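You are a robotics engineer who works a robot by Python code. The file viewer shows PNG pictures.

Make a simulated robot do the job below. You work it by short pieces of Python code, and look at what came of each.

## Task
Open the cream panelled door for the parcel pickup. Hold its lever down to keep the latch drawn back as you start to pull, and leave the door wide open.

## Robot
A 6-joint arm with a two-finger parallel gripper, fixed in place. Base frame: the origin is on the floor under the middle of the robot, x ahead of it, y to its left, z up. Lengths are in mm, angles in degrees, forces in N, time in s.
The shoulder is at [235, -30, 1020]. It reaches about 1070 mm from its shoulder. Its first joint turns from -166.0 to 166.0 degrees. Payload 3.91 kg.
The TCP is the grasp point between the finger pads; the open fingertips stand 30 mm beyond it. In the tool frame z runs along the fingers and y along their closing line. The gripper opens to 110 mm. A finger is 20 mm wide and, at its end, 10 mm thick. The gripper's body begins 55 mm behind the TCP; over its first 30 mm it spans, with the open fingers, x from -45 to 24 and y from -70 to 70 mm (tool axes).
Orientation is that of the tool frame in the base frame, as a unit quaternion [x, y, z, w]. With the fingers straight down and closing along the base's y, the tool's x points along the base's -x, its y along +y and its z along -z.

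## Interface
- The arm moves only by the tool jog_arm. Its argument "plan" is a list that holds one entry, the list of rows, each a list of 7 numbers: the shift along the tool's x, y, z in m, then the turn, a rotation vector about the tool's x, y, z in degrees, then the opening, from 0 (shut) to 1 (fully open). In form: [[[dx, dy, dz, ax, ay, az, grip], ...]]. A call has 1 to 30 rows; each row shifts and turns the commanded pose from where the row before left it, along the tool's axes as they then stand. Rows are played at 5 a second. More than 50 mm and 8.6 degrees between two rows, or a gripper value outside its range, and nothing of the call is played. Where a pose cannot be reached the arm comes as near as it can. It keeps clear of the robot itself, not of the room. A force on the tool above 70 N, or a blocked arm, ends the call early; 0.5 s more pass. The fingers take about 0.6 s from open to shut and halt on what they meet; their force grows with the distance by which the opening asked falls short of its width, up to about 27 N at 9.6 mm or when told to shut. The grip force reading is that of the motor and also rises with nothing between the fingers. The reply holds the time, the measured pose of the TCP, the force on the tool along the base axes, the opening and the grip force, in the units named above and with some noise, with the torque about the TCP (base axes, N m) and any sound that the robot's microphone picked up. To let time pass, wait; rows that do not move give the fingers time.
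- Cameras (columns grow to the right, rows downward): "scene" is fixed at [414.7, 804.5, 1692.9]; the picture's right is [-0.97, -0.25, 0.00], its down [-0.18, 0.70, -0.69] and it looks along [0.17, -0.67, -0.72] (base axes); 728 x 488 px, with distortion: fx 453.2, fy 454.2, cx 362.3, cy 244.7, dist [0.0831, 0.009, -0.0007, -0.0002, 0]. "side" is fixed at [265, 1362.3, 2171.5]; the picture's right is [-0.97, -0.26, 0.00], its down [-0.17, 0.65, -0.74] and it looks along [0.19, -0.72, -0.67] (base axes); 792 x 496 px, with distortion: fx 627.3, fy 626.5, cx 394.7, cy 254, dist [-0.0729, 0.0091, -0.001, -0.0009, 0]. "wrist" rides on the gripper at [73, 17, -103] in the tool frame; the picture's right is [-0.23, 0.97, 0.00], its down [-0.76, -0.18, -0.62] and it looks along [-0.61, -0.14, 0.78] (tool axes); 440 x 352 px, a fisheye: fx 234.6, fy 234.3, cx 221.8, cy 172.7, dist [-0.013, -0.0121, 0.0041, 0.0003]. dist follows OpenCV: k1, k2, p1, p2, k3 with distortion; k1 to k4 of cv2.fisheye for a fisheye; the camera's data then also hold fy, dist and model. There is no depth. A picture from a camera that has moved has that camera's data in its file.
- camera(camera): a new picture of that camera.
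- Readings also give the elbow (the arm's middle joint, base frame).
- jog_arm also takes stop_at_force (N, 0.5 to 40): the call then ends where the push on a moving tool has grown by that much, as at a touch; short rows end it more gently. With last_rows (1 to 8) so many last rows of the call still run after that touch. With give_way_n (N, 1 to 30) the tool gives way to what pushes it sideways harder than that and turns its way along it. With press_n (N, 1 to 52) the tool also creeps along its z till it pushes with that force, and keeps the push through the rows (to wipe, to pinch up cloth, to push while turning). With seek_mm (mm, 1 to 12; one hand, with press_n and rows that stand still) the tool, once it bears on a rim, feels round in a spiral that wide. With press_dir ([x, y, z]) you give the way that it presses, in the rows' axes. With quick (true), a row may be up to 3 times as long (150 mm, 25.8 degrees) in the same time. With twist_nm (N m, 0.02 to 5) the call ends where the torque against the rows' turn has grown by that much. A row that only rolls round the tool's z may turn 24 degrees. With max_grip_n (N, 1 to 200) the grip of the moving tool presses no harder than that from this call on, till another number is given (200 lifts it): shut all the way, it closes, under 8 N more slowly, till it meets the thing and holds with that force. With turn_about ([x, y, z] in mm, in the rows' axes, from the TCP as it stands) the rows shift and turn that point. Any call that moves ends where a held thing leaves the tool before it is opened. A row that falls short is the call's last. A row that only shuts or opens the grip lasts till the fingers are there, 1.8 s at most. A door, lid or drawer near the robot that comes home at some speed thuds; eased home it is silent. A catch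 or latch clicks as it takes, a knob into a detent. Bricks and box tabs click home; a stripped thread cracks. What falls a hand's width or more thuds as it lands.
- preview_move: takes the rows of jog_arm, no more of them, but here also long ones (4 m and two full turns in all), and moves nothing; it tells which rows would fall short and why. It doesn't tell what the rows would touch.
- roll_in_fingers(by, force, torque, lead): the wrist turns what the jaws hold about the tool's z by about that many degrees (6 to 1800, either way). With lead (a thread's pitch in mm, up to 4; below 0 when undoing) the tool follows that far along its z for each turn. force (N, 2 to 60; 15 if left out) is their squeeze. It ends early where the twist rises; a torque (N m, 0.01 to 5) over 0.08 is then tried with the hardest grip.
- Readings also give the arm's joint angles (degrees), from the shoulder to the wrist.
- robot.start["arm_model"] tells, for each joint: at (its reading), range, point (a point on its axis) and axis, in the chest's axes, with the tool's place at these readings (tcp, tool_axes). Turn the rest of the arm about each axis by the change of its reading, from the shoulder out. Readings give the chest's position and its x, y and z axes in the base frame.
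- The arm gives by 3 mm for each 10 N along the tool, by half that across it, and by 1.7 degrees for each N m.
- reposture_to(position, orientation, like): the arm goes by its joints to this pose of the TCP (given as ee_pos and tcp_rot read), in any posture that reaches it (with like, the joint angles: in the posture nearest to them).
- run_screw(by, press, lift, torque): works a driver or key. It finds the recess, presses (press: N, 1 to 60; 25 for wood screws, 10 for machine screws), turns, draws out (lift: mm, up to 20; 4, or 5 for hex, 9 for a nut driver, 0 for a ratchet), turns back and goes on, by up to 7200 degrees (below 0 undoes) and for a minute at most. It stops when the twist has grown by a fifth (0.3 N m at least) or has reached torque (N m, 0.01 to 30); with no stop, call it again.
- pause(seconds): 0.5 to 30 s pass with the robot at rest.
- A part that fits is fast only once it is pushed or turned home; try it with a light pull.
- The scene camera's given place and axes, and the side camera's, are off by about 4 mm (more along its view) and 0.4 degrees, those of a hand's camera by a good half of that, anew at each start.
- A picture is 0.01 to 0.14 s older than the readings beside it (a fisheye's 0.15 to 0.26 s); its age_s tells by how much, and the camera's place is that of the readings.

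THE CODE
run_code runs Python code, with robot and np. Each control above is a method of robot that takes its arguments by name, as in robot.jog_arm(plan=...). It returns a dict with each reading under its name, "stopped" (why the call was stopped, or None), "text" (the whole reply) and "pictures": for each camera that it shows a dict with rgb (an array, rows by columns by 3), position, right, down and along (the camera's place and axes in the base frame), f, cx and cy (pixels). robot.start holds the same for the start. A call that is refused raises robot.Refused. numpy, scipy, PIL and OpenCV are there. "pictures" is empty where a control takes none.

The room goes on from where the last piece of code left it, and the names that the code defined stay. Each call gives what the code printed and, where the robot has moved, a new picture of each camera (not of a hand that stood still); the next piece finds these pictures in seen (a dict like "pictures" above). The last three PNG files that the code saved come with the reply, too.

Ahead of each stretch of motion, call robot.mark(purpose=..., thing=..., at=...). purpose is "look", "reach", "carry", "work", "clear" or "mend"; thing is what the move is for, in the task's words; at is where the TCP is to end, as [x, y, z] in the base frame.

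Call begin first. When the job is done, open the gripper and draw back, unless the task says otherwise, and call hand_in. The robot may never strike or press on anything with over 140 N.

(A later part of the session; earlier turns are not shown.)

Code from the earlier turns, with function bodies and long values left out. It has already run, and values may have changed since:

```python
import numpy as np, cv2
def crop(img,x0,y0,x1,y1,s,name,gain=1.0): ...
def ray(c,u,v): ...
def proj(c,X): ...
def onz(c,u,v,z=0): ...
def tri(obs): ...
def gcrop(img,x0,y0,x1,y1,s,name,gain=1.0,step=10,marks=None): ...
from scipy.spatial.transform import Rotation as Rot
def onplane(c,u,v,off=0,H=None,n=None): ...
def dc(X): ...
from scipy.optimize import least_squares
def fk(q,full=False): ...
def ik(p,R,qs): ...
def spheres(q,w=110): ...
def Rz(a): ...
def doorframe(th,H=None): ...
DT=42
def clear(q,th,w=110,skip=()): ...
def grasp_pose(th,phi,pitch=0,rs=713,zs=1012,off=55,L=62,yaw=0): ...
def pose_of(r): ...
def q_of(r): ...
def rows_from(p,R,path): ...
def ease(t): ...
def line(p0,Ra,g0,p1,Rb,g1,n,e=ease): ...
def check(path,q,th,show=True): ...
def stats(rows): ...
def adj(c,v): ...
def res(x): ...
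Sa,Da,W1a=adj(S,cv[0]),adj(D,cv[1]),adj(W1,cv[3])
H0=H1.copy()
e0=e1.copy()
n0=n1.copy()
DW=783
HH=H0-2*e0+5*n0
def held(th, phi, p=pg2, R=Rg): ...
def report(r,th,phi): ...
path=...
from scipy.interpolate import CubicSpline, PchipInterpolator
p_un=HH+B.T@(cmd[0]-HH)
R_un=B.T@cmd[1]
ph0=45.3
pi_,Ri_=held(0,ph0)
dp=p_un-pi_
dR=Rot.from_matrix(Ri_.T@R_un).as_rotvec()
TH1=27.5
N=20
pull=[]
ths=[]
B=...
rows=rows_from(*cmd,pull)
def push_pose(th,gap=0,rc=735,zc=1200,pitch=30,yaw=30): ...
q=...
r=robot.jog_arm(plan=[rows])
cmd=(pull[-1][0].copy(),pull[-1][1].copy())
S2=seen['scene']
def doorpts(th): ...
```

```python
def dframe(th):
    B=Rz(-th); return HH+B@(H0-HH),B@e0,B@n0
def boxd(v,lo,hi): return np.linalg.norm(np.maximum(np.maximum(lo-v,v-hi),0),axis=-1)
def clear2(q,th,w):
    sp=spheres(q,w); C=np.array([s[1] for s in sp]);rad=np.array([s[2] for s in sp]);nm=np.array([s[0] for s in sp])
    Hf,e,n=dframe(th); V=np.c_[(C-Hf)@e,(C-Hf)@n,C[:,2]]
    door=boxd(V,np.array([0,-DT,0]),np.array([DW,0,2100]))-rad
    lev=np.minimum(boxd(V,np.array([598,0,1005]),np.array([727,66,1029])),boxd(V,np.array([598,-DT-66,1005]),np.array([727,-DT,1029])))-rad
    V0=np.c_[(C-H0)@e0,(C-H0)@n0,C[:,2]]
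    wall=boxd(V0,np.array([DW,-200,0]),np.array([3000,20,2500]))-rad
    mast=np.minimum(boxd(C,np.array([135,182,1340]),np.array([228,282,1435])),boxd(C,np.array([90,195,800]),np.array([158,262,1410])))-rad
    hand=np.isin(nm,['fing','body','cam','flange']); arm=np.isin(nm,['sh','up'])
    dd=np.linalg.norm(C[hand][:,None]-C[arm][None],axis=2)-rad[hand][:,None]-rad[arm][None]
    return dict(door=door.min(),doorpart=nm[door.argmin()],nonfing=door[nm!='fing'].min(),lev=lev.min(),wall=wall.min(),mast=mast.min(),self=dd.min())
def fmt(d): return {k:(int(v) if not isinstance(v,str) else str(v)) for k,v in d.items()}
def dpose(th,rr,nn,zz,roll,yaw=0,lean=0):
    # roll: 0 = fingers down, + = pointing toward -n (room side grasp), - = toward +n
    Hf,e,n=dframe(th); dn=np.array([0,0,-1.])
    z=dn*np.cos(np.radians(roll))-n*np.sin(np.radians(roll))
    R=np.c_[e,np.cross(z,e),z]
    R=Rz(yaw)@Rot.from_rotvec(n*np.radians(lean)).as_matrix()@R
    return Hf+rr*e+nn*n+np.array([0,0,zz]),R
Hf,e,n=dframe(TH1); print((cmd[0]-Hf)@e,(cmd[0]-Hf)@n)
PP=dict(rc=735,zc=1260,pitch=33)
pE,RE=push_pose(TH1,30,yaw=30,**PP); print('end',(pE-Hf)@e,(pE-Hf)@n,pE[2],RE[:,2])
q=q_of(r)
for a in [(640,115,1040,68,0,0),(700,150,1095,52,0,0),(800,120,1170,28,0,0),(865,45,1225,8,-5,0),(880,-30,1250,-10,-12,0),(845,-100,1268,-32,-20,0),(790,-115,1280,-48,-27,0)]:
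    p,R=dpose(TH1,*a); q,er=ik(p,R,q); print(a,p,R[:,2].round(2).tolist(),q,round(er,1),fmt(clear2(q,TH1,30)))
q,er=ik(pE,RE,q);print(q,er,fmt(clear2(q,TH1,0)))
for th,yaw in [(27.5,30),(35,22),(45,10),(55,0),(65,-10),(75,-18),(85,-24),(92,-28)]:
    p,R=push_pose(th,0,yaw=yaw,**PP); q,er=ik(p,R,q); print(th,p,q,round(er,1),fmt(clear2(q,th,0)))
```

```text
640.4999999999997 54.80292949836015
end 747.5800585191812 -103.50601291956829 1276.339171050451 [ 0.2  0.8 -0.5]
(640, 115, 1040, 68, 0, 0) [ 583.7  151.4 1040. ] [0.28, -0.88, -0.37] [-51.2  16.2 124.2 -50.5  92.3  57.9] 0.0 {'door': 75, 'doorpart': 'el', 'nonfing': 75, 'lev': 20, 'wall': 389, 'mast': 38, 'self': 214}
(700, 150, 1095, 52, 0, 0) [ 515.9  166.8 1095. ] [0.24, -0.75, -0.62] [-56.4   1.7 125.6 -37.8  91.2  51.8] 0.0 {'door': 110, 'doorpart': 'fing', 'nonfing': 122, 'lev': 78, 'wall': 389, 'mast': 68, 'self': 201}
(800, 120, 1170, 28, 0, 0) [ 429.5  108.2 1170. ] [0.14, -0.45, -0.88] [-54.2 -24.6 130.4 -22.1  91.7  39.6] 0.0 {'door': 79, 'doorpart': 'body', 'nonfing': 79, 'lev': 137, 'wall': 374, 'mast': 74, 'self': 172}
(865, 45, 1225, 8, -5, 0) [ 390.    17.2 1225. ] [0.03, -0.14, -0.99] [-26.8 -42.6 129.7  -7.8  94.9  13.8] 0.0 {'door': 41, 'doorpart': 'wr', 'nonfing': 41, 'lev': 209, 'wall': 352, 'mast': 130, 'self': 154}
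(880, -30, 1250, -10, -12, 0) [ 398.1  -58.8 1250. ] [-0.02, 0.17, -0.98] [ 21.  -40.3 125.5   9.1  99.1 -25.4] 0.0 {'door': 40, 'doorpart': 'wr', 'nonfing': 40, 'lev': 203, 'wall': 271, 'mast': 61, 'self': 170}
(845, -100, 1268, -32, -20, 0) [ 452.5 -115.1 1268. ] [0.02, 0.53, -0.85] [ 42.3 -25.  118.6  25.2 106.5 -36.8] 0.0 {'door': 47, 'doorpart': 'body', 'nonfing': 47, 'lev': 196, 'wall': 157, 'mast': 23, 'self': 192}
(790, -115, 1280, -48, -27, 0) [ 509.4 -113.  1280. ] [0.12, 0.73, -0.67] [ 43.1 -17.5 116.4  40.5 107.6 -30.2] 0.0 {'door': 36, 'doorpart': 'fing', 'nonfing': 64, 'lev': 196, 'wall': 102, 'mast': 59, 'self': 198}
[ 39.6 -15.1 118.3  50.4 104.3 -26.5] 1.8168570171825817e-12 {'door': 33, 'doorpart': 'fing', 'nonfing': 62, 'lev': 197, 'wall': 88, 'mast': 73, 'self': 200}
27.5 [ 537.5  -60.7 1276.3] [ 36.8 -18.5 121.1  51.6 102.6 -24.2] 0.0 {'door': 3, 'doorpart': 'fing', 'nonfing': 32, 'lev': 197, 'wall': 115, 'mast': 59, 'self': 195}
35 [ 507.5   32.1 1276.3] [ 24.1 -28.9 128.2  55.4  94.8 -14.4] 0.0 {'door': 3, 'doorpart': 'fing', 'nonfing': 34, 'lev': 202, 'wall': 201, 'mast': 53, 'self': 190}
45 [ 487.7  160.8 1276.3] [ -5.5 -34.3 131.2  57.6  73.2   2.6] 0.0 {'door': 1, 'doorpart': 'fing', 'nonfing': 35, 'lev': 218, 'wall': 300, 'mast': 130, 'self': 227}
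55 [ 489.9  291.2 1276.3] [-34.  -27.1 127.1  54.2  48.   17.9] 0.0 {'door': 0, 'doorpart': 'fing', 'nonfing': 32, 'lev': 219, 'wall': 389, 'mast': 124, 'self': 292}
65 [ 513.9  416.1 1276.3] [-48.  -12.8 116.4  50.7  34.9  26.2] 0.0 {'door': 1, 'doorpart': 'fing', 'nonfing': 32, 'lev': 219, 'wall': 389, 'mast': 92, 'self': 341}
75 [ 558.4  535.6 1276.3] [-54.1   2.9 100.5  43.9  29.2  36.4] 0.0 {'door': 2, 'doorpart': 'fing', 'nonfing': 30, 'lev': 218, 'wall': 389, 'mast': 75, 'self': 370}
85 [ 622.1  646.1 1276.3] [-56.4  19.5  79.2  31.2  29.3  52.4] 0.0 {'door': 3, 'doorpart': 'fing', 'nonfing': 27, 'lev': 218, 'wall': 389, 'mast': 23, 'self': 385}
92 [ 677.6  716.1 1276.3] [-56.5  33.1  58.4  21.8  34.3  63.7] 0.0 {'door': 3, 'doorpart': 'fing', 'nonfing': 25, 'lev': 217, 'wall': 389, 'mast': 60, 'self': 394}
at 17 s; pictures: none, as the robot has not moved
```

```python
from scipy.interpolate import BSpline
import time
qs,_=ik(cmd[0],cmd[1],q_of(r))
q1,_=ik(cmd[0]-55*cmd[1][:,2],cmd[1],qs)
PP=dict(rc=738,zc=1240,pitch=30)
pE,RE=push_pose(TH1,30,yaw=32,**PP); qE,er=ik(pE,RE,np.array([39.6,-15.1,118.3,50.4,104.3,-26.5])); print(qE,fmt(clear2(qE,TH1,0)))
init=np.array([[-56,1.7,125.6,-38,91,52],[-56,-30,130,-20,92,38],[-15,-52,129,-4,95,6],[30,-36,125,15,100,-28]])
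nc=len(init)+3; kn=np.r_[[0]*3,np.linspace(0,1,nc-2),[1]*3]
ts=np.linspace(0,1,31); Bm=BSpline.design_matrix(ts,kn,3).toarray()
wid=lambda t:55*(1-ease(np.clip((t-.25)/.5,0,1)))
def curve(x,B=Bm): return B@np.vstack([qs,q1,x.reshape(-1,6),qE])
def cost(x):
    Q=curve(x); out=[]; Ps=[];Rs_=[]
    for t,q in zip(ts,Q):
        c=clear2(q,TH1,wid(t)); p,R=fk(q); Ps.append(p);Rs_.append(R)
        need=min(60,20+t*300,28+(1-t)*200)
        out+=[max(0,need-c['door']),max(0,min(62,58+(1-t)*50)-c['nonfing']),max(0,min(50,(t-.06)*250)-c['lev']),max(0,60-c['wall']),max(0,min(45,15+t*150)-c['mast']),max(0,90-c['self']),max(0,q[4]-108)*3,max(0,q[2]-143)*3]
    Ps=np.array(Ps); Rs_=np.array(Rs_)
    dr=np.degrees(Rot.from_matrix(np.einsum('nji,njk->nik',Rs_[:-1],Rs_[1:])).as_rotvec())
    return np.r_[np.array(out)*2,np.diff(Ps,axis=0).ravel()*.25,dr.ravel()*1.0,np.diff(Q,axis=0).ravel()*.6,np.diff(Ps,2,axis=0).ravel()*1.0,np.diff(Q,2,axis=0).ravel()*3]
t0=time.time(); s=least_squares(cost,init.ravel().astype(float),max_nfev=25,diff_step=1e-3); print(time.time()-t0,s.cost)
xr=s.x
for t,q in list(zip(ts,curve(xr))):
    p,R=fk(q); print(round(t,2),np.array([(p-Hf)@e,(p-Hf)@n,p[2]]),q,fmt(clear2(q,TH1,wid(t))))
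```

```text
[ 41.5 -15.1 122.4  52.4 103.  -29.1] {'door': 33, 'doorpart': 'fing', 'nonfing': 65, 'lev': 196, 'wall': 90, 'mast': 72, 'self': 191}
18.029779195785522 3788.6060487952805
0.0 [ 640.5   54.8 1019.3] [-44.9  16.2 129.6 -56.6  87.8  60. ] {'door': 13, 'doorpart': 'fing', 'nonfing': 58, 'lev': 2, 'wall': 363, 'mast': 55, 'self': 199}
0.03 [ 642.3   73.6 1029.8] [-47.1  15.6 128.1 -54.5  89.6  59.5] {'door': 32, 'doorpart': 'fing', 'nonfing': 65, 'lev': 1, 'wall': 381, 'mast': 49, 'self': 203}
0.07 [ 650.2   89.2 1045.6] [-49.1  13.4 127.4 -52.   91.2  58.9] {'door': 47, 'doorpart': 'fing', 'nonfing': 74, 'lev': 5, 'wall': 389, 'mast': 45, 'self': 202}
0.1 [ 662.9  101.5 1065.5] [-50.9  10.  127.1 -49.2  92.6  58.2] {'door': 58, 'doorpart': 'fing', 'nonfing': 86, 'lev': 19, 'wall': 389, 'mast': 47, 'self': 200}
0.13 [ 679.5  110.3 1088.2] [-52.5   5.6 127.1 -46.2  93.8  57.3] {'door': 66, 'doorpart': 'fing', 'nonfing': 103, 'lev': 35, 'wall': 389, 'mast': 62, 'self': 197}
0.17 [ 698.9  115.7 1112.4] [-53.9   0.5 127.2 -43.1  95.   56.3] {'door': 70, 'doorpart': 'fing', 'nonfing': 119, 'lev': 56, 'wall': 389, 'mast': 75, 'self': 194}
0.2 [ 720.   118.  1137.3] [-55.1  -5.  127.4 -40.1  96.2  55.2] {'door': 71, 'doorpart': 'fing', 'nonfing': 116, 'lev': 78, 'wall': 389, 'mast': 71, 'self': 191}
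0.23 [ 741.8  117.6 1162.4] [-56.1 -10.8 127.3 -37.1  97.5  53.8] {'door': 70, 'doorpart': 'fing', 'nonfing': 108, 'lev': 101, 'wall': 389, 'mast': 68, 'self': 189}
0.27 [ 763.2  115.  1187.8] [-56.8 -16.4 126.8 -34.4  98.9  52.3] {'door': 67, 'doorpart': 'fing', 'nonfing': 99, 'lev': 127, 'wall': 380, 'mast': 66, 'self': 189}
0.3 [ 783.7  110.1 1213.6] [-57.2 -21.7 125.9 -32.  100.6  50.4] {'door': 62, 'doorpart': 'fing', 'nonfing': 87, 'lev': 155, 'wall': 371, 'mast': 65, 'self': 191}
0.33 [ 803.1  102.4 1239.5] [-57.1 -26.7 124.5 -30.  102.3  48.2] {'door': 59, 'doorpart': 'fing', 'nonfing': 76, 'lev': 185, 'wall': 364, 'mast': 66, 'self': 194}
0.37 [ 821.3   91.9 1265.3] [-56.4 -31.3 122.8 -28.2 104.   45.5] {'door': 60, 'doorpart': 'fing', 'nonfing': 66, 'lev': 203, 'wall': 360, 'mast': 69, 'self': 197}
0.4 [ 838.1   78.6 1290.8] [-54.7 -35.3 120.7 -26.8 105.5  42.4] {'door': 61, 'doorpart': 'body', 'nonfing': 61, 'lev': 204, 'wall': 360, 'mast': 68, 'self': 200}
0.43 [ 853.5   63.1 1315.9] [-52.1 -38.8 118.2 -25.7 106.8  38.7] {'door': 61, 'doorpart': 'body', 'nonfing': 61, 'lev': 205, 'wall': 367, 'mast': 79, 'self': 207}
0.47 [ 867.3   45.7 1340.7] [-48.3 -41.5 115.5 -25.  107.7  34.4] {'door': 67, 'doorpart': 'body', 'nonfing': 67, 'lev': 206, 'wall': 380, 'mast': 101, 'self': 212}
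0.5 [ 879.6   27.1 1365.4] [-43.1 -43.4 112.5 -24.7 108.1  29.4] {'door': 78, 'doorpart': 'body', 'nonfing': 78, 'lev': 209, 'wall': 368, 'mast': 126, 'self': 216}
0.53 [ 890.2    7.4 1390. ] [-36.4 -44.6 109.2 -24.7 108.1  23.6] {'door': 84, 'doorpart': 'body', 'nonfing': 84, 'lev': 212, 'wall': 357, 'mast': 131, 'self': 220}
0.57 [ 900.   -12.3 1414.1] [-28.6 -44.9 105.8 -24.9 107.6  17.3] {'door': 89, 'doorpart': 'body', 'nonfing': 89, 'lev': 216, 'wall': 347, 'mast': 130, 'self': 222}
0.6 [ 909.1  -31.3 1436.7] [-20.  -44.5 102.5 -25.  106.9  10.7] {'door': 89, 'doorpart': 'body', 'nonfing': 89, 'lev': 220, 'wall': 338, 'mast': 129, 'self': 225}
0.63 [ 916.8  -49.4 1456.8] [-11.  -43.4  99.2 -24.8 106.2   4.1] {'door': 90, 'doorpart': 'body', 'nonfing': 90, 'lev': 219, 'wall': 329, 'mast': 130, 'self': 226}
0.67 [ 922.3  -66.7 1472.9] [ -1.9 -41.7  96.3 -24.1 105.5  -2.4] {'door': 89, 'doorpart': 'body', 'nonfing': 89, 'lev': 214, 'wall': 319, 'mast': 131, 'self': 227}
0.7 [ 924.4  -83.9 1483.5] [  6.8 -39.5  93.8 -22.7 105.   -8.4] {'door': 87, 'doorpart': 'body', 'nonfing': 87, 'lev': 210, 'wall': 304, 'mast': 120, 'self': 229}
0.73 [ 922.1 -101.4 1487.1] [ 14.8 -36.8  91.8 -20.3 104.9 -13.7] {'door': 80, 'doorpart': 'body', 'nonfing': 80, 'lev': 206, 'wall': 285, 'mast': 83, 'self': 231}
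0.77 [ 914.7 -118.8 1482.4] [ 21.7 -33.7  90.6 -16.8 105.3 -18.2] {'door': 71, 'doorpart': 'body', 'nonfing': 71, 'lev': 203, 'wall': 261, 'mast': 56, 'self': 232}
0.8 [ 901.8 -135.2 1468.5] [ 27.3 -30.3  90.2 -11.9 106.2 -21.6] {'door': 58, 'doorpart': 'wr', 'nonfing': 58, 'lev': 201, 'wall': 232, 'mast': 42, 'self': 232}
0.83 [ 883.9 -149.2 1445.4] [ 31.9 -26.9  91.   -5.5 107.3 -24.2] {'door': 56, 'doorpart': 'wr', 'nonfing': 56, 'lev': 199, 'wall': 201, 'mast': 35, 'self': 230}
0.87 [ 861.6 -158.2 1414.1] [ 35.4 -23.5  93.2   2.4 108.1 -26.1] {'door': 60, 'doorpart': 'body', 'nonfing': 60, 'lev': 198, 'wall': 171, 'mast': 40, 'self': 228}
0.9 [ 835.9 -159.3 1376.3] [ 38.  -20.5  97.2  12.1 108.4 -27.4] {'door': 65, 'doorpart': 'body', 'nonfing': 65, 'lev': 197, 'wall': 144, 'mast': 49, 'self': 225}
0.93 [ 807.9 -150.2 1335.1] [ 39.8 -17.9 103.2  23.6 107.9 -28.3] {'door': 70, 'doorpart': 'body', 'nonfing': 70, 'lev': 197, 'wall': 111, 'mast': 59, 'self': 221}
0.97 [ 779.  -130.6 1293.9] [ 40.9 -16.1 111.5  37.  106.2 -28.8] {'door': 62, 'doorpart': 'fing', 'nonfing': 71, 'lev': 196, 'wall': 92, 'mast': 67, 'self': 210}
1.0 [ 751.8 -103.6 1255. ] [ 41.5 -15.1 122.4  52.4 103.  -29.1] {'door': 33, 'doorpart': 'fing', 'nonfing': 65, 'lev': 196, 'wall': 90, 'mast': 72, 'self': 191}
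at 17 s; pictures: none, as the robot has not moved
```

```python
PP=dict(rc=738,zc=1270,pitch=30)
pE,RE=push_pose(TH1,30,yaw=32,**PP); qE,er=ik(pE,RE,qE); print(qE,fmt(clear2(qE,TH1,0)))
def cost(x):
    Q=curve(x); out=[]; Ps=[];Rs_=[]
    for t,q in zip(ts,Q):
        c=clear2(q,TH1,wid(t)); p,R=fk(q); Ps.append(p);Rs_.append(R)
        need=min(55,12+t*300,28+(1-t)*200)
        out+=[max(0,need-c['door']),max(0,55-c['nonfing']),max(0,min(50,(t-.06)*250)-c['lev']),max(0,60-c['wall']),max(0,38-c['mast']),max(0,90-c['self']),max(0,q[4]-109)*3,max(0,q[2]-143)*3,max(0,p[2]-1310)*.15]
    Ps=np.array(Ps); Rs_=np.array(Rs_)
    dr=np.degrees(Rot.from_matrix(np.einsum('nji,njk->nik',Rs_[:-1],Rs_[1:])).as_rotvec())
    return np.r_[np.array(out)*2,np.diff(Ps,axis=0).ravel()*.4,dr.ravel()*1.0,np.diff(Q,axis=0).ravel()*.6,np.diff(Ps,2,axis=0).ravel()*1.0,np.diff(Q,2,axis=0).ravel()*3]
init=np.array([[-56,1.7,125.6,-38,91,52],[-58,-35,128,-25,95,40],[-10,-52,122,-4,100,6],[30,-30,118,20,104,-20]])
t0=time.time(); s=least_squares(cost,init.ravel().astype(float),max_nfev=60); print(time.time()-t0,s.cost,s.status)
xr=s.x
for t,q in list(zip(ts,curve(xr))):
    p,R=fk(q); print(round(t,2),np.array([(p-Hf)@e,(p-Hf)@n,p[2]]),q,fmt(clear2(q,TH1,wid(t))))
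```

```text
[ 41.5 -15.8 119.   53.3 105.5 -25.7] {'door': 33, 'doorpart': 'fing', 'nonfing': 65, 'lev': 196, 'wall': 91, 'mast': 68, 'self': 199}
35.98058605194092 4140.472049290428 2
0.0 [ 640.5   54.8 1019.3] [-44.9  16.2 129.6 -56.6  87.8  60. ] {'door': 13, 'doorpart': 'fing', 'nonfing': 58, 'lev': 2, 'wall': 363, 'mast': 55, 'self': 199}
0.03 [ 642.9   73.2 1027.7] [-47.1  15.7 128.3 -54.5  89.4  59.5] {'door': 32, 'doorpart': 'fing', 'nonfing': 65, 'lev': 3, 'wall': 380, 'mast': 49, 'self': 202}
0.07 [ 652.3   87.8 1037.8] [-49.1  14.  128.  -51.9  90.5  58.8] {'door': 46, 'doorpart': 'fing', 'nonfing': 73, 'lev': 5, 'wall': 389, 'mast': 44, 'self': 200}
0.1 [ 666.9   98.6 1049.2] [-50.8  11.2 128.4 -49.1  91.1  58. ] {'door': 56, 'doorpart': 'fing', 'nonfing': 83, 'lev': 16, 'wall': 389, 'mast': 44, 'self': 196}
0.13 [ 685.3  105.7 1061.6] [-52.4   7.6 129.4 -46.1  91.4  57.1] {'door': 62, 'doorpart': 'fing', 'nonfing': 96, 'lev': 25, 'wall': 389, 'mast': 54, 'self': 189}
0.17 [ 706.3  109.5 1074.4] [-53.8   3.2 130.7 -42.9  91.5  56. ] {'door': 64, 'doorpart': 'fing', 'nonfing': 114, 'lev': 32, 'wall': 389, 'mast': 73, 'self': 181}
0.2 [ 728.5  110.5 1087.4] [-55.   -1.6 132.2 -39.8  91.7  54.7] {'door': 64, 'doorpart': 'fing', 'nonfing': 110, 'lev': 39, 'wall': 389, 'mast': 72, 'self': 171}
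0.23 [ 750.8  109.3 1100.7] [-55.9  -6.7 133.6 -36.9  92.1  53.2] {'door': 62, 'doorpart': 'fing', 'nonfing': 104, 'lev': 51, 'wall': 389, 'mast': 69, 'self': 162}
0.27 [ 772.1  106.3 1114.7] [-56.7 -12.  134.7 -34.2  92.8  51.5] {'door': 58, 'doorpart': 'fing', 'nonfing': 95, 'lev': 69, 'wall': 387, 'mast': 67, 'self': 155}
0.3 [ 792.1  101.5 1129.4] [-57.1 -17.2 135.5 -31.8  93.8  49.4] {'door': 54, 'doorpart': 'fing', 'nonfing': 85, 'lev': 89, 'wall': 379, 'mast': 66, 'self': 149}
0.33 [ 810.5   94.6 1144.2] [-57.1 -22.4 136.  -29.7  95.1  46.9] {'door': 54, 'doorpart': 'fing', 'nonfing': 75, 'lev': 110, 'wall': 371, 'mast': 65, 'self': 143}
0.37 [ 827.4   85.5 1158.6] [-56.5 -27.5 136.2 -27.9  96.2  44. ] {'door': 56, 'doorpart': 'fing', 'nonfing': 65, 'lev': 130, 'wall': 365, 'mast': 67, 'self': 133}
0.4 [ 842.6   74.2 1172.1] [-55.1 -32.4 136.3 -26.5  97.3  40.6] {'door': 58, 'doorpart': 'body', 'nonfing': 58, 'lev': 150, 'wall': 362, 'mast': 72, 'self': 126}
0.43 [ 856.2   60.9 1184.3] [-52.9 -37.1 136.2 -25.5  97.9  36.6] {'door': 54, 'doorpart': 'body', 'nonfing': 54, 'lev': 168, 'wall': 366, 'mast': 69, 'self': 121}
0.47 [ 868.1   46.  1195.2] [-49.6 -41.6 136.1 -24.8  98.   32. ] {'door': 54, 'doorpart': 'body', 'nonfing': 54, 'lev': 185, 'wall': 376, 'mast': 74, 'self': 120}
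0.5 [ 878.3   29.5 1204.6] [-45.1 -45.7 136.  -24.4  97.4  26.6] {'door': 60, 'doorpart': 'body', 'nonfing': 60, 'lev': 200, 'wall': 368, 'mast': 84, 'self': 121}
0.53 [ 887.1   11.8 1213.1] [-39.3 -49.4 135.8 -24.4  96.   20.4] {'door': 69, 'doorpart': 'body', 'nonfing': 69, 'lev': 211, 'wall': 356, 'mast': 98, 'self': 124}
0.57 [ 895.3   -6.3 1221.6] [-32.5 -52.6 135.6 -24.6  94.   13.7] {'door': 81, 'doorpart': 'body', 'nonfing': 81, 'lev': 214, 'wall': 345, 'mast': 112, 'self': 130}
0.6 [ 903.6  -24.  1230.8] [-24.9 -55.1 135.2 -24.8  91.7   6.7] {'door': 90, 'doorpart': 'body', 'nonfing': 90, 'lev': 218, 'wall': 335, 'mast': 125, 'self': 136}
0.63 [ 912.2  -40.7 1241.1] [-16.8 -56.6 134.4 -24.8  89.6  -0.4] {'door': 99, 'doorpart': 'body', 'nonfing': 99, 'lev': 222, 'wall': 327, 'mast': 129, 'self': 142}
0.67 [ 920.5  -55.7 1252.6] [ -8.6 -57.1 133.2 -24.3  87.9  -7.3] {'door': 103, 'doorpart': 'body', 'nonfing': 103, 'lev': 217, 'wall': 320, 'mast': 130, 'self': 150}
0.7 [ 927.3  -69.1 1264.7] [ -0.4 -56.3 131.4 -23.3  86.9 -13.7] {'door': 106, 'doorpart': 'body', 'nonfing': 106, 'lev': 213, 'wall': 312, 'mast': 131, 'self': 162}
0.73 [ 930.9  -81.3 1276.9] [  7.5 -54.  129.  -21.6  86.9 -19.5] {'door': 105, 'doorpart': 'body', 'nonfing': 105, 'lev': 209, 'wall': 301, 'mast': 132, 'self': 175}
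0.77 [ 929.3  -93.1 1288.3] [ 14.7 -50.  125.7 -18.8  88.4 -24.3] {'door': 93, 'doorpart': 'wr', 'nonfing': 93, 'lev': 206, 'wall': 284, 'mast': 109, 'self': 187}
0.8 [ 921.1 -105.2 1296.9] [ 21.1 -44.7 121.8 -14.8  91.1 -28. ] {'door': 72, 'doorpart': 'wr', 'nonfing': 72, 'lev': 203, 'wall': 261, 'mast': 69, 'self': 198}
0.83 [ 906.  -117.1 1300.3] [ 26.7 -38.5 118.   -9.3  94.6 -30.5] {'door': 51, 'doorpart': 'wr', 'nonfing': 51, 'lev': 201, 'wall': 232, 'mast': 36, 'self': 206}
0.87 [ 884.4 -127.2 1297.7] [ 31.4 -32.  114.7  -1.9  98.3 -32. ] {'door': 52, 'doorpart': 'body', 'nonfing': 52, 'lev': 199, 'wall': 202, 'mast': 29, 'self': 210}
0.9 [ 856.8 -132.8 1290.5] [ 35.3 -25.9 112.6   7.8 101.8 -32.2] {'door': 48, 'doorpart': 'body', 'nonfing': 48, 'lev': 198, 'wall': 169, 'mast': 30, 'self': 211}
0.93 [ 824.2 -131.1 1282.5] [ 38.3 -20.8 112.2  20.  104.5 -31.3] {'door': 53, 'doorpart': 'body', 'nonfing': 53, 'lev': 197, 'wall': 128, 'mast': 48, 'self': 209}
0.97 [ 788.1 -120.7 1279. ] [ 40.3 -17.2 114.1  35.  105.9 -29.1] {'door': 52, 'doorpart': 'fing', 'nonfing': 61, 'lev': 196, 'wall': 101, 'mast': 62, 'self': 204}
1.0 [ 751.8 -103.6 1285. ] [ 41.5 -15.8 119.   53.3 105.5 -25.7] {'door': 33, 'doorpart': 'fing', 'nonfing': 65, 'lev': 196, 'wall': 91, 'mast': 68, 'self': 199}
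at 17 s; pictures: none, as the robot has not moved
```

```python
robot.mark(purpose="clear",thing="the door's lever",at=[float(v) for v in cmd[0]])
r=robot.jog_arm(plan=[[[0,0,0,0,0,0,0.45]]]); print(r['text'])
tt=np.linspace(0,1,401); Qd=curve(xr,BSpline.design_matrix(tt,kn,3).toarray())
PR=[fk(q) for q in Qd]
ds=[np.hypot(np.linalg.norm(PR[i+1][0]-PR[i][0])/36,np.degrees(Rot.from_matrix(PR[i][1].T@PR[i+1][1]).magnitude())/7) for i in range(400)]
sarc=np.r_[0,np.cumsum(ds)]
N=30; v=np.minimum(1,np.minimum((np.arange(N)+.8)/3.5,(N-np.arange(N)-.3)/4)); sk=np.cumsum(v)/v.sum()*sarc[-1]
tk=np.clip(np.interp(sk,sarc,tt),0,1); Qk=curve(xr,BSpline.design_matrix(tk,kn,3).toarray())
rnd=[(*fk(q),float(0.45*(1-ease(np.clip((t-.22)/.5,0,1))))) for q,t in zip(Qk,tk)]
rows=rows_from(*cmd,rnd);stats(rows); print(robot.preview_move(plan=[rows])['text'])
```

```text
clock: 19.1
ee_pos: [601.2, 94.7, 1017.8]
tcp_rot: [-0.137, 0.808, -0.568, 0.072]
contact_force: [-0.2, 0.7, 0.6]
mean force: [-0.34, -0.26, 3.36]
moment: [-0.01, 0.01, 0.0]
gripper_width: 49.7
gripper_force: 0.0
joint angles: [-44.8, 16.4, 0.0, 129.2, -56.1, 88.0, 57.7]
elbow: [347.4, 84.5, 1420.8]
joints allow a turn about the tool's z of: [110.0, -230.0]
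chest position: [234.8, 0.0, 1020.1]
chest axes: [[1.0, 0.0, -0.0001], [0.0, 1.0, -0.0001], [0.0001, 0.0001, 1.0]]
n 30 max step 37.685294259343365 max turn 7.54792372058856
every row is in reach
at 19 s; pictures: scene, wrist, side
```

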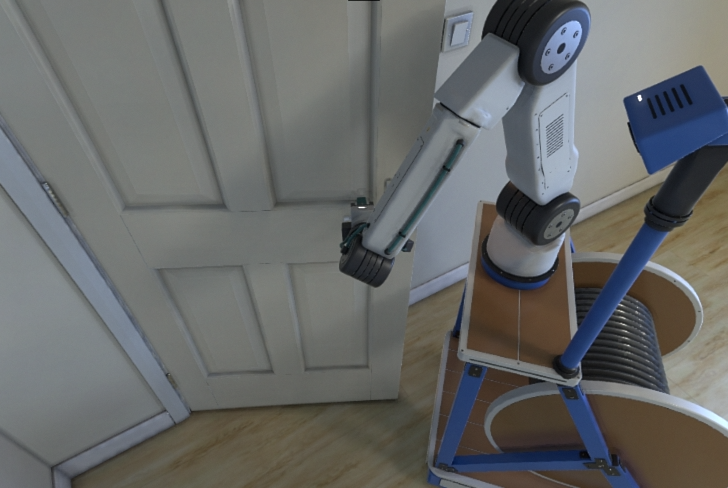

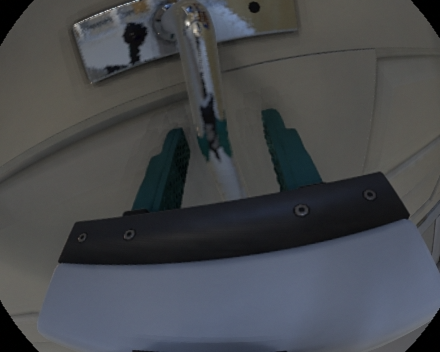

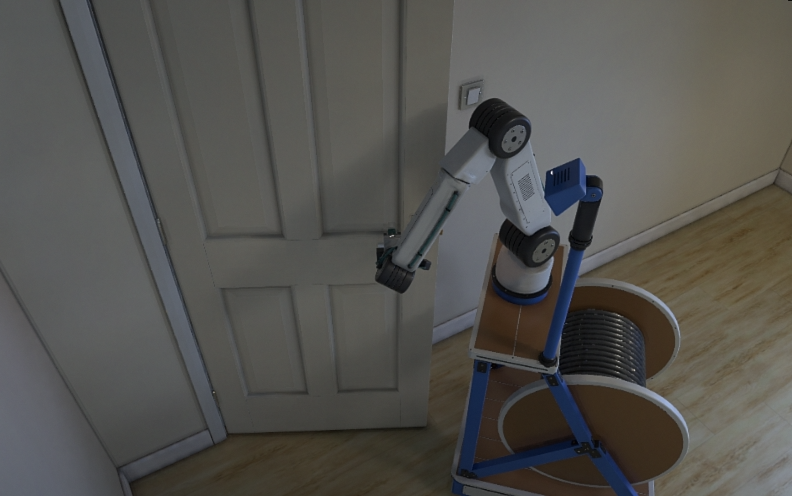

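```python
gs=[0.45]*10+[0.36,0.27,0.18,0.09]+[0.0]*16
rnd=[(p,R,g) for (p,R,_),g in zip(rnd,gs)]
rows=rows_from(*cmd,rnd)
robot.mark(purpose="reach",thing="the cream panelled door's other face, round its edge",at=[float(v) for v in rnd[-1][0]])
r=robot.jog_arm(plan=[rows]); print(r['text'])
cmd=(rnd[-1][0].copy(),rnd[-1][1].copy())
pm,Rm=pose_of(r); print(pm-cmd[0],np.degrees(Rot.from_matrix(cmd[1].T@Rm).as_rotvec()))
W3=robot.camera(camera='wrist')['pictures']['wrist']
mk=proj(W3,[Hf+783*e-b*n+[0,0,z] for b in(0,DT) for z in np.arange(1000,1450,30)])
gcrop(W3['rgb'],0,0,440,352,3,'c1.png',1.5,20,mk)
```

```text
clock: 25.5
ee_pos: [544.0, -89.2, 1282.4]
tcp_rot: [0.11, 0.859, 0.495, 0.063]
contact_force: [-0.2, 0.1, -0.3]
moment: [0.02, -0.01, 0.01]
gripper_width: 0.0
gripper_force: 20.4
joint angles: [41.1, -15.8, 0.0, 119.3, 53.3, 105.0, -25.8]
elbow: [177.7, 23.4, 1444.9]
joints allow a turn about the tool's z of: [190.0, -140.0]
chest position: [234.8, -0.2, 1020.1]
chest axes: [[1.0, 0.0, -0.0001], [0.0, 1.0, 0.0001], [0.0001, -0.0001, 1.0]]
[ 1.5  1.4 -2.6] [0.1 0.  0. ]
at 26 s; pictures: scene, wrist, side, c1.png
```

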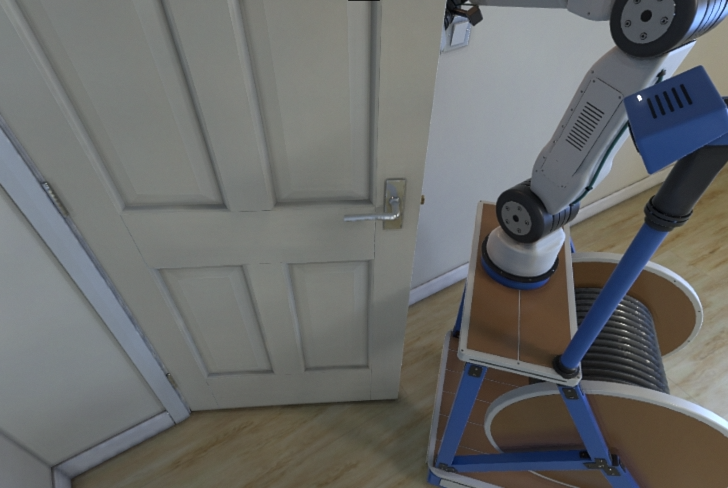

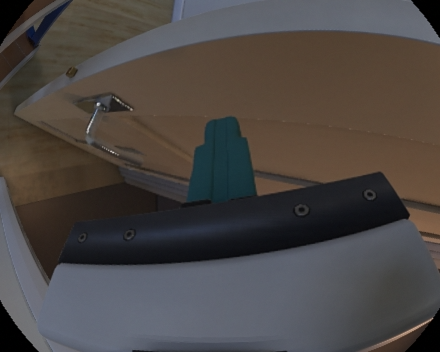

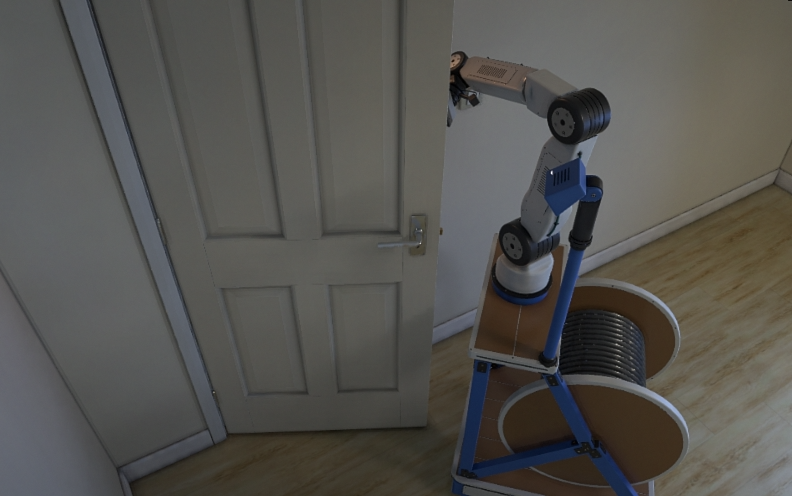

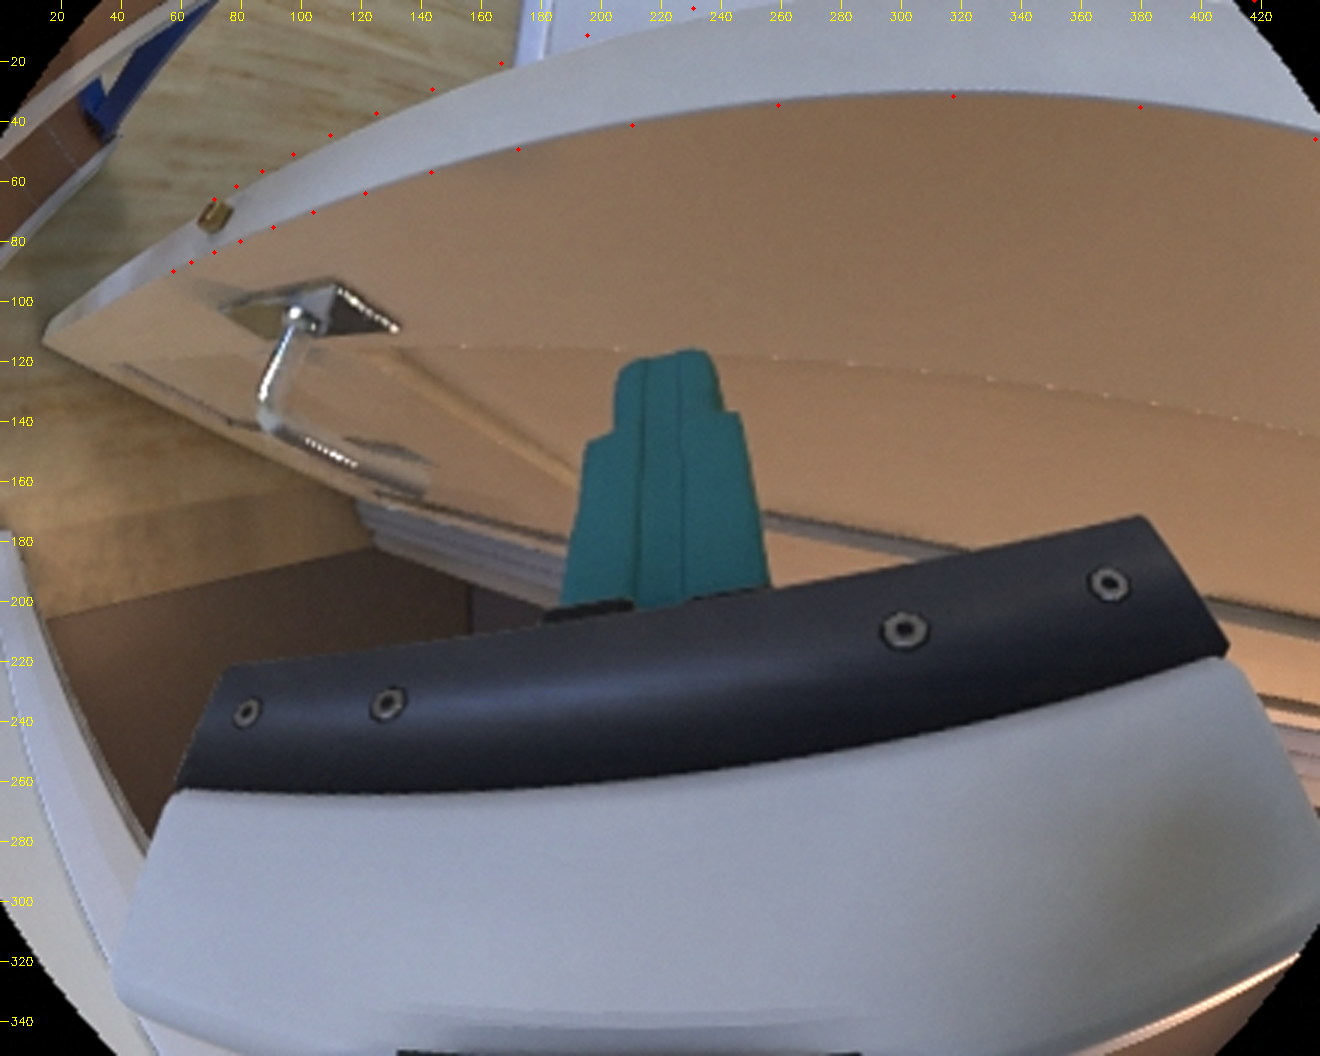

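```python
DT=41
yawf=PchipInterpolator([20,27.5,35,45,55,65,75,85,95],[32,32,23,10,-2,-13,-22,-28,-31])
pitf=PchipInterpolator([20,27.5,50,75,95],[30,30,28,24,22])
def push_s(s):
    # s: mm along the push; below 0 it is the gap to the door
    if s<0: return push_pose(TH1,-s,rc=738,zc=1270,pitch=30,yaw=32),TH1
    th=TH1+np.degrees(s/742); return push_pose(th,0,rc=738,zc=1270,pitch=float(pitf(th)),yaw=float(yawf(th))),th
q=q_of(r)
for s_ in np.arange(0,860,40):
    (p,R),th=push_s(s_); q,er=ik(p,R,q); print(round(th,1),p,q,round(er,1),fmt(clear2(q,th,0)))
steps=[5,9,8,5,4,5,8,12,16,20,23,25,26,26,26,26,26,26,26,25,23,21,19,16,14,11,9,6,4,2]
ss=-31+np.cumsum(steps); print(ss[-1],push_s(ss[-1])[1])
push1=[(*push_s(s_)[0],0.) for s_ in ss]
rows=rows_from(*cmd,push1);stats(rows); print(robot.preview_move(plan=[rows])['text'])
```

```text
27.5 [ 533.2  -61.1 1285. ] [ 38.6 -19.4 121.8  54.5 103.7 -23.3] 0.0 {'door': 3, 'doorpart': 'fing', 'nonfing': 35, 'lev': 197, 'wall': 119, 'mast': 53, 'self': 194}
30.6 [ 519.   -23.2 1285. ] [ 34.7 -24.6 125.5  56.3 100.8 -19.5] 0.0 {'door': 3, 'doorpart': 'fing', 'nonfing': 36, 'lev': 200, 'wall': 159, 'mast': 37, 'self': 190}
33.7 [ 507.9   15.4 1284.9] [ 28.9 -28.2 127.9  57.8  98.1 -16.2] 0.0 {'door': 3, 'doorpart': 'fing', 'nonfing': 38, 'lev': 201, 'wall': 191, 'mast': 40, 'self': 188}
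36.8 [ 498.6   54.6 1284.8] [ 21.7 -31.5 130.   59.4  93.6 -11.9] 0.0 {'door': 2, 'doorpart': 'fing', 'nonfing': 39, 'lev': 200, 'wall': 221, 'mast': 58, 'self': 191}
39.9 [ 491.5   94.3 1284.6] [ 13.  -33.9 131.4  60.9  87.5  -7.3] 0.0 {'door': 2, 'doorpart': 'fing', 'nonfing': 40, 'lev': 200, 'wall': 249, 'mast': 87, 'self': 199}
42.9 [ 486.6  134.4 1284.5] [  3.1 -35.  132.2  61.9  80.   -2.7] 0.0 {'door': 2, 'doorpart': 'fing', 'nonfing': 41, 'lev': 208, 'wall': 278, 'mast': 125, 'self': 212}
46.0 [ 483.8  174.8 1284.3] [ -7.1 -34.8 132.3  62.4  71.6   1.4] 0.0 {'door': 1, 'doorpart': 'fing', 'nonfing': 41, 'lev': 222, 'wall': 308, 'mast': 130, 'self': 230}
49.1 [ 483.2  215.3 1284.1] [-16.9 -33.3 131.7  62.7  63.2   4.9] 0.0 {'door': 0, 'doorpart': 'fing', 'nonfing': 41, 'lev': 220, 'wall': 339, 'mast': 129, 'self': 250}
52.2 [ 484.7  255.8 1284. ] [-25.5 -30.7 130.4  62.9  55.5   7.5] 0.0 {'door': 0, 'doorpart': 'fing', 'nonfing': 41, 'lev': 219, 'wall': 371, 'mast': 130, 'self': 270}
55.3 [ 488.3  295.4 1283.7] [-32.4 -27.2 128.5  63.6  49.    8.9] 0.0 {'door': 0, 'doorpart': 'fing', 'nonfing': 41, 'lev': 218, 'wall': 389, 'mast': 127, 'self': 290}
58.4 [ 493.9  334.3 1283.5] [-37.9 -23.1 126.   64.7  43.8   9.3] 0.0 {'door': 1, 'doorpart': 'fing', 'nonfing': 41, 'lev': 217, 'wall': 389, 'mast': 116, 'self': 307}
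61.5 [ 501.6  373.  1283.3] [-42.1 -18.6 123.   66.2  39.7   9.1] 0.0 {'door': 1, 'doorpart': 'fing', 'nonfing': 42, 'lev': 216, 'wall': 388, 'mast': 107, 'self': 321}
64.6 [ 511.2  411.2 1283. ] [-45.4 -13.9 119.5  67.7  36.3   8.6] 0.0 {'door': 2, 'doorpart': 'fing', 'nonfing': 42, 'lev': 214, 'wall': 388, 'mast': 99, 'self': 336}
67.7 [ 522.8  449.  1282.7] [-48.   -9.2 115.6  69.1  33.6   8.2] 0.0 {'door': 2, 'doorpart': 'fing', 'nonfing': 41, 'lev': 213, 'wall': 389, 'mast': 91, 'self': 348}
70.7 [ 536.4  486.1 1282.5] [-50.   -4.3 111.1  70.1  31.5   8.1] 0.0 {'door': 2, 'doorpart': 'fing', 'nonfing': 41, 'lev': 212, 'wall': 389, 'mast': 87, 'self': 359}
73.8 [ 551.8  522.5 1282.3] [-51.5   0.5 106.1  70.3  29.7   8.8] 0.0 {'door': 3, 'doorpart': 'fing', 'nonfing': 40, 'lev': 211, 'wall': 389, 'mast': 85, 'self': 367}
76.9 [ 569.   558.1 1282.1] [-52.7   5.3 100.8  69.5  27.9  10.5] 0.0 {'door': 3, 'doorpart': 'fing', 'nonfing': 40, 'lev': 209, 'wall': 389, 'mast': 63, 'self': 372}
80.0 [ 588.   592.8 1281.9] [-53.7  10.2  94.9  67.7  26.4  13.3] 0.0 {'door': 3, 'doorpart': 'fing', 'nonfing': 39, 'lev': 208, 'wall': 389, 'mast': 42, 'self': 377}
83.1 [ 608.7  626.4 1281.8] [-54.4  15.2  88.6  64.7  25.1  17.4] 0.0 {'door': 3, 'doorpart': 'fing', 'nonfing': 38, 'lev': 208, 'wall': 389, 'mast': 30, 'self': 382}
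86.2 [ 631.   659.  1281.6] [-54.9  20.2  81.7  60.   23.8  23.3] 0.0 {'door': 3, 'doorpart': 'fing', 'nonfing': 38, 'lev': 207, 'wall': 389, 'mast': 28, 'self': 388}
89.3 [ 655.   690.4 1281.5] [-55.3  25.5  74.   53.6  23.1  30.9] 0.0 {'door': 3, 'doorpart': 'fing', 'nonfing': 37, 'lev': 206, 'wall': 389, 'mast': 39, 'self': 393}
92.4 [ 680.5  720.4 1281.3] [-55.5  31.2  65.3  45.3  23.   40.3] 0.0 {'door': 3, 'doorpart': 'fing', 'nonfing': 37, 'lev': 205, 'wall': 389, 'mast': 57, 'self': 398}
441 61.553151974756474
n 30 max step 26.344086490322965 max turn 1.0170493621129322
every row is in reach
at 26 s; pictures: scene, wrist, side
```

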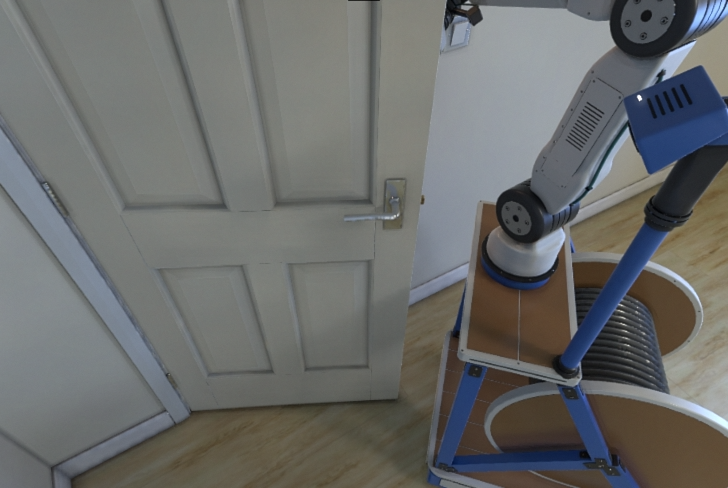

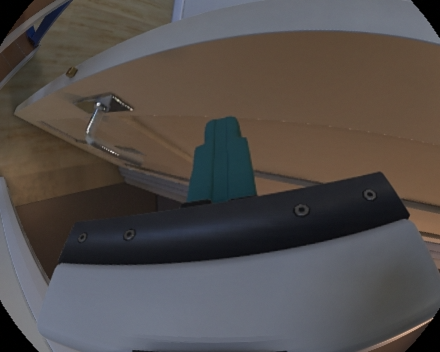

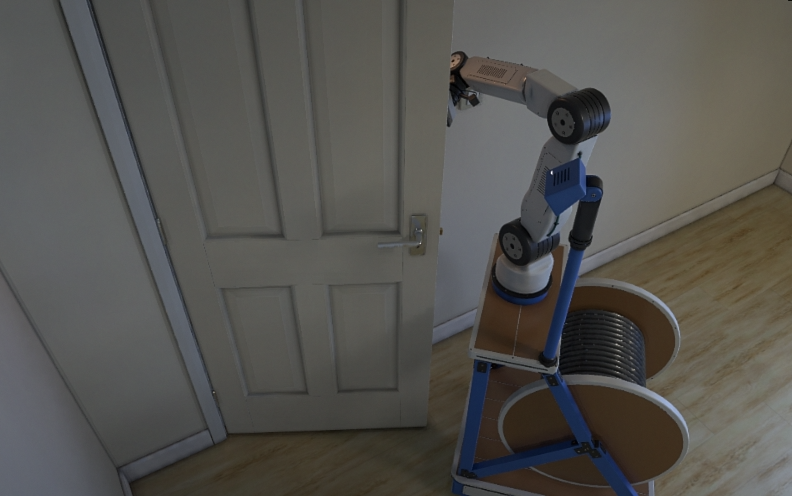

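```python
robot.mark(purpose="work",thing="the cream panelled door",at=[float(v) for v in push1[-1][0]])
r=robot.jog_arm(plan=[rows]); print(r['text'])
cmd=(push1[-1][0].copy(),push1[-1][1].copy())
pm,Rm=pose_of(r); print(pm-cmd[0],np.degrees(Rot.from_matrix(cmd[1].T@Rm).as_rotvec()))
th=push_s(ss[-1])[1]
W4=robot.camera(camera='wrist')['pictures']['wrist']; S4=robot.camera(camera='side')['pictures']['side']
Hf,e,n=dframe(th)
gcrop(W4['rgb'],0,0,440,352,2,'c1.png',1.5,20,proj(W4,[Hf+783*e-b*n+[0,0,z] for b in(DT,) for z in np.arange(1000,1450,30)]))
gcrop(S4['rgb'],0,0,792,496,2,'c2.png',1.7,50,proj(Da,doorpts(th)))
```

```text
clock: 31.7
ee_pos: [505.1, 374.9, 1278.1]
tcp_rot: [0.058, 0.849, 0.525, 0.034]
contact_force: [0.1, -0.1, 0.6]
moment: [0.03, 0.01, 0.0]
gripper_width: 0.0
gripper_force: 19.7
joint angles: [-42.4, -18.1, 0.0, 123.1, 66.0, 38.9, 9.3]
elbow: [163.4, -94.2, 1442.9]
joints allow a turn about the tool's z of: [160.0, -180.0]
chest position: [234.8, 0.0, 1020.1]
chest axes: [[1.0, 0.0, -0.0001], [0.0, 1.0, -0.0001], [0.0001, 0.0001, 1.0]]
[ 3.3  1.  -5.1] [ 0.4 -0.4  0.4]
at 32 s; pictures: scene, wrist, side, c1.png, c2.png
```

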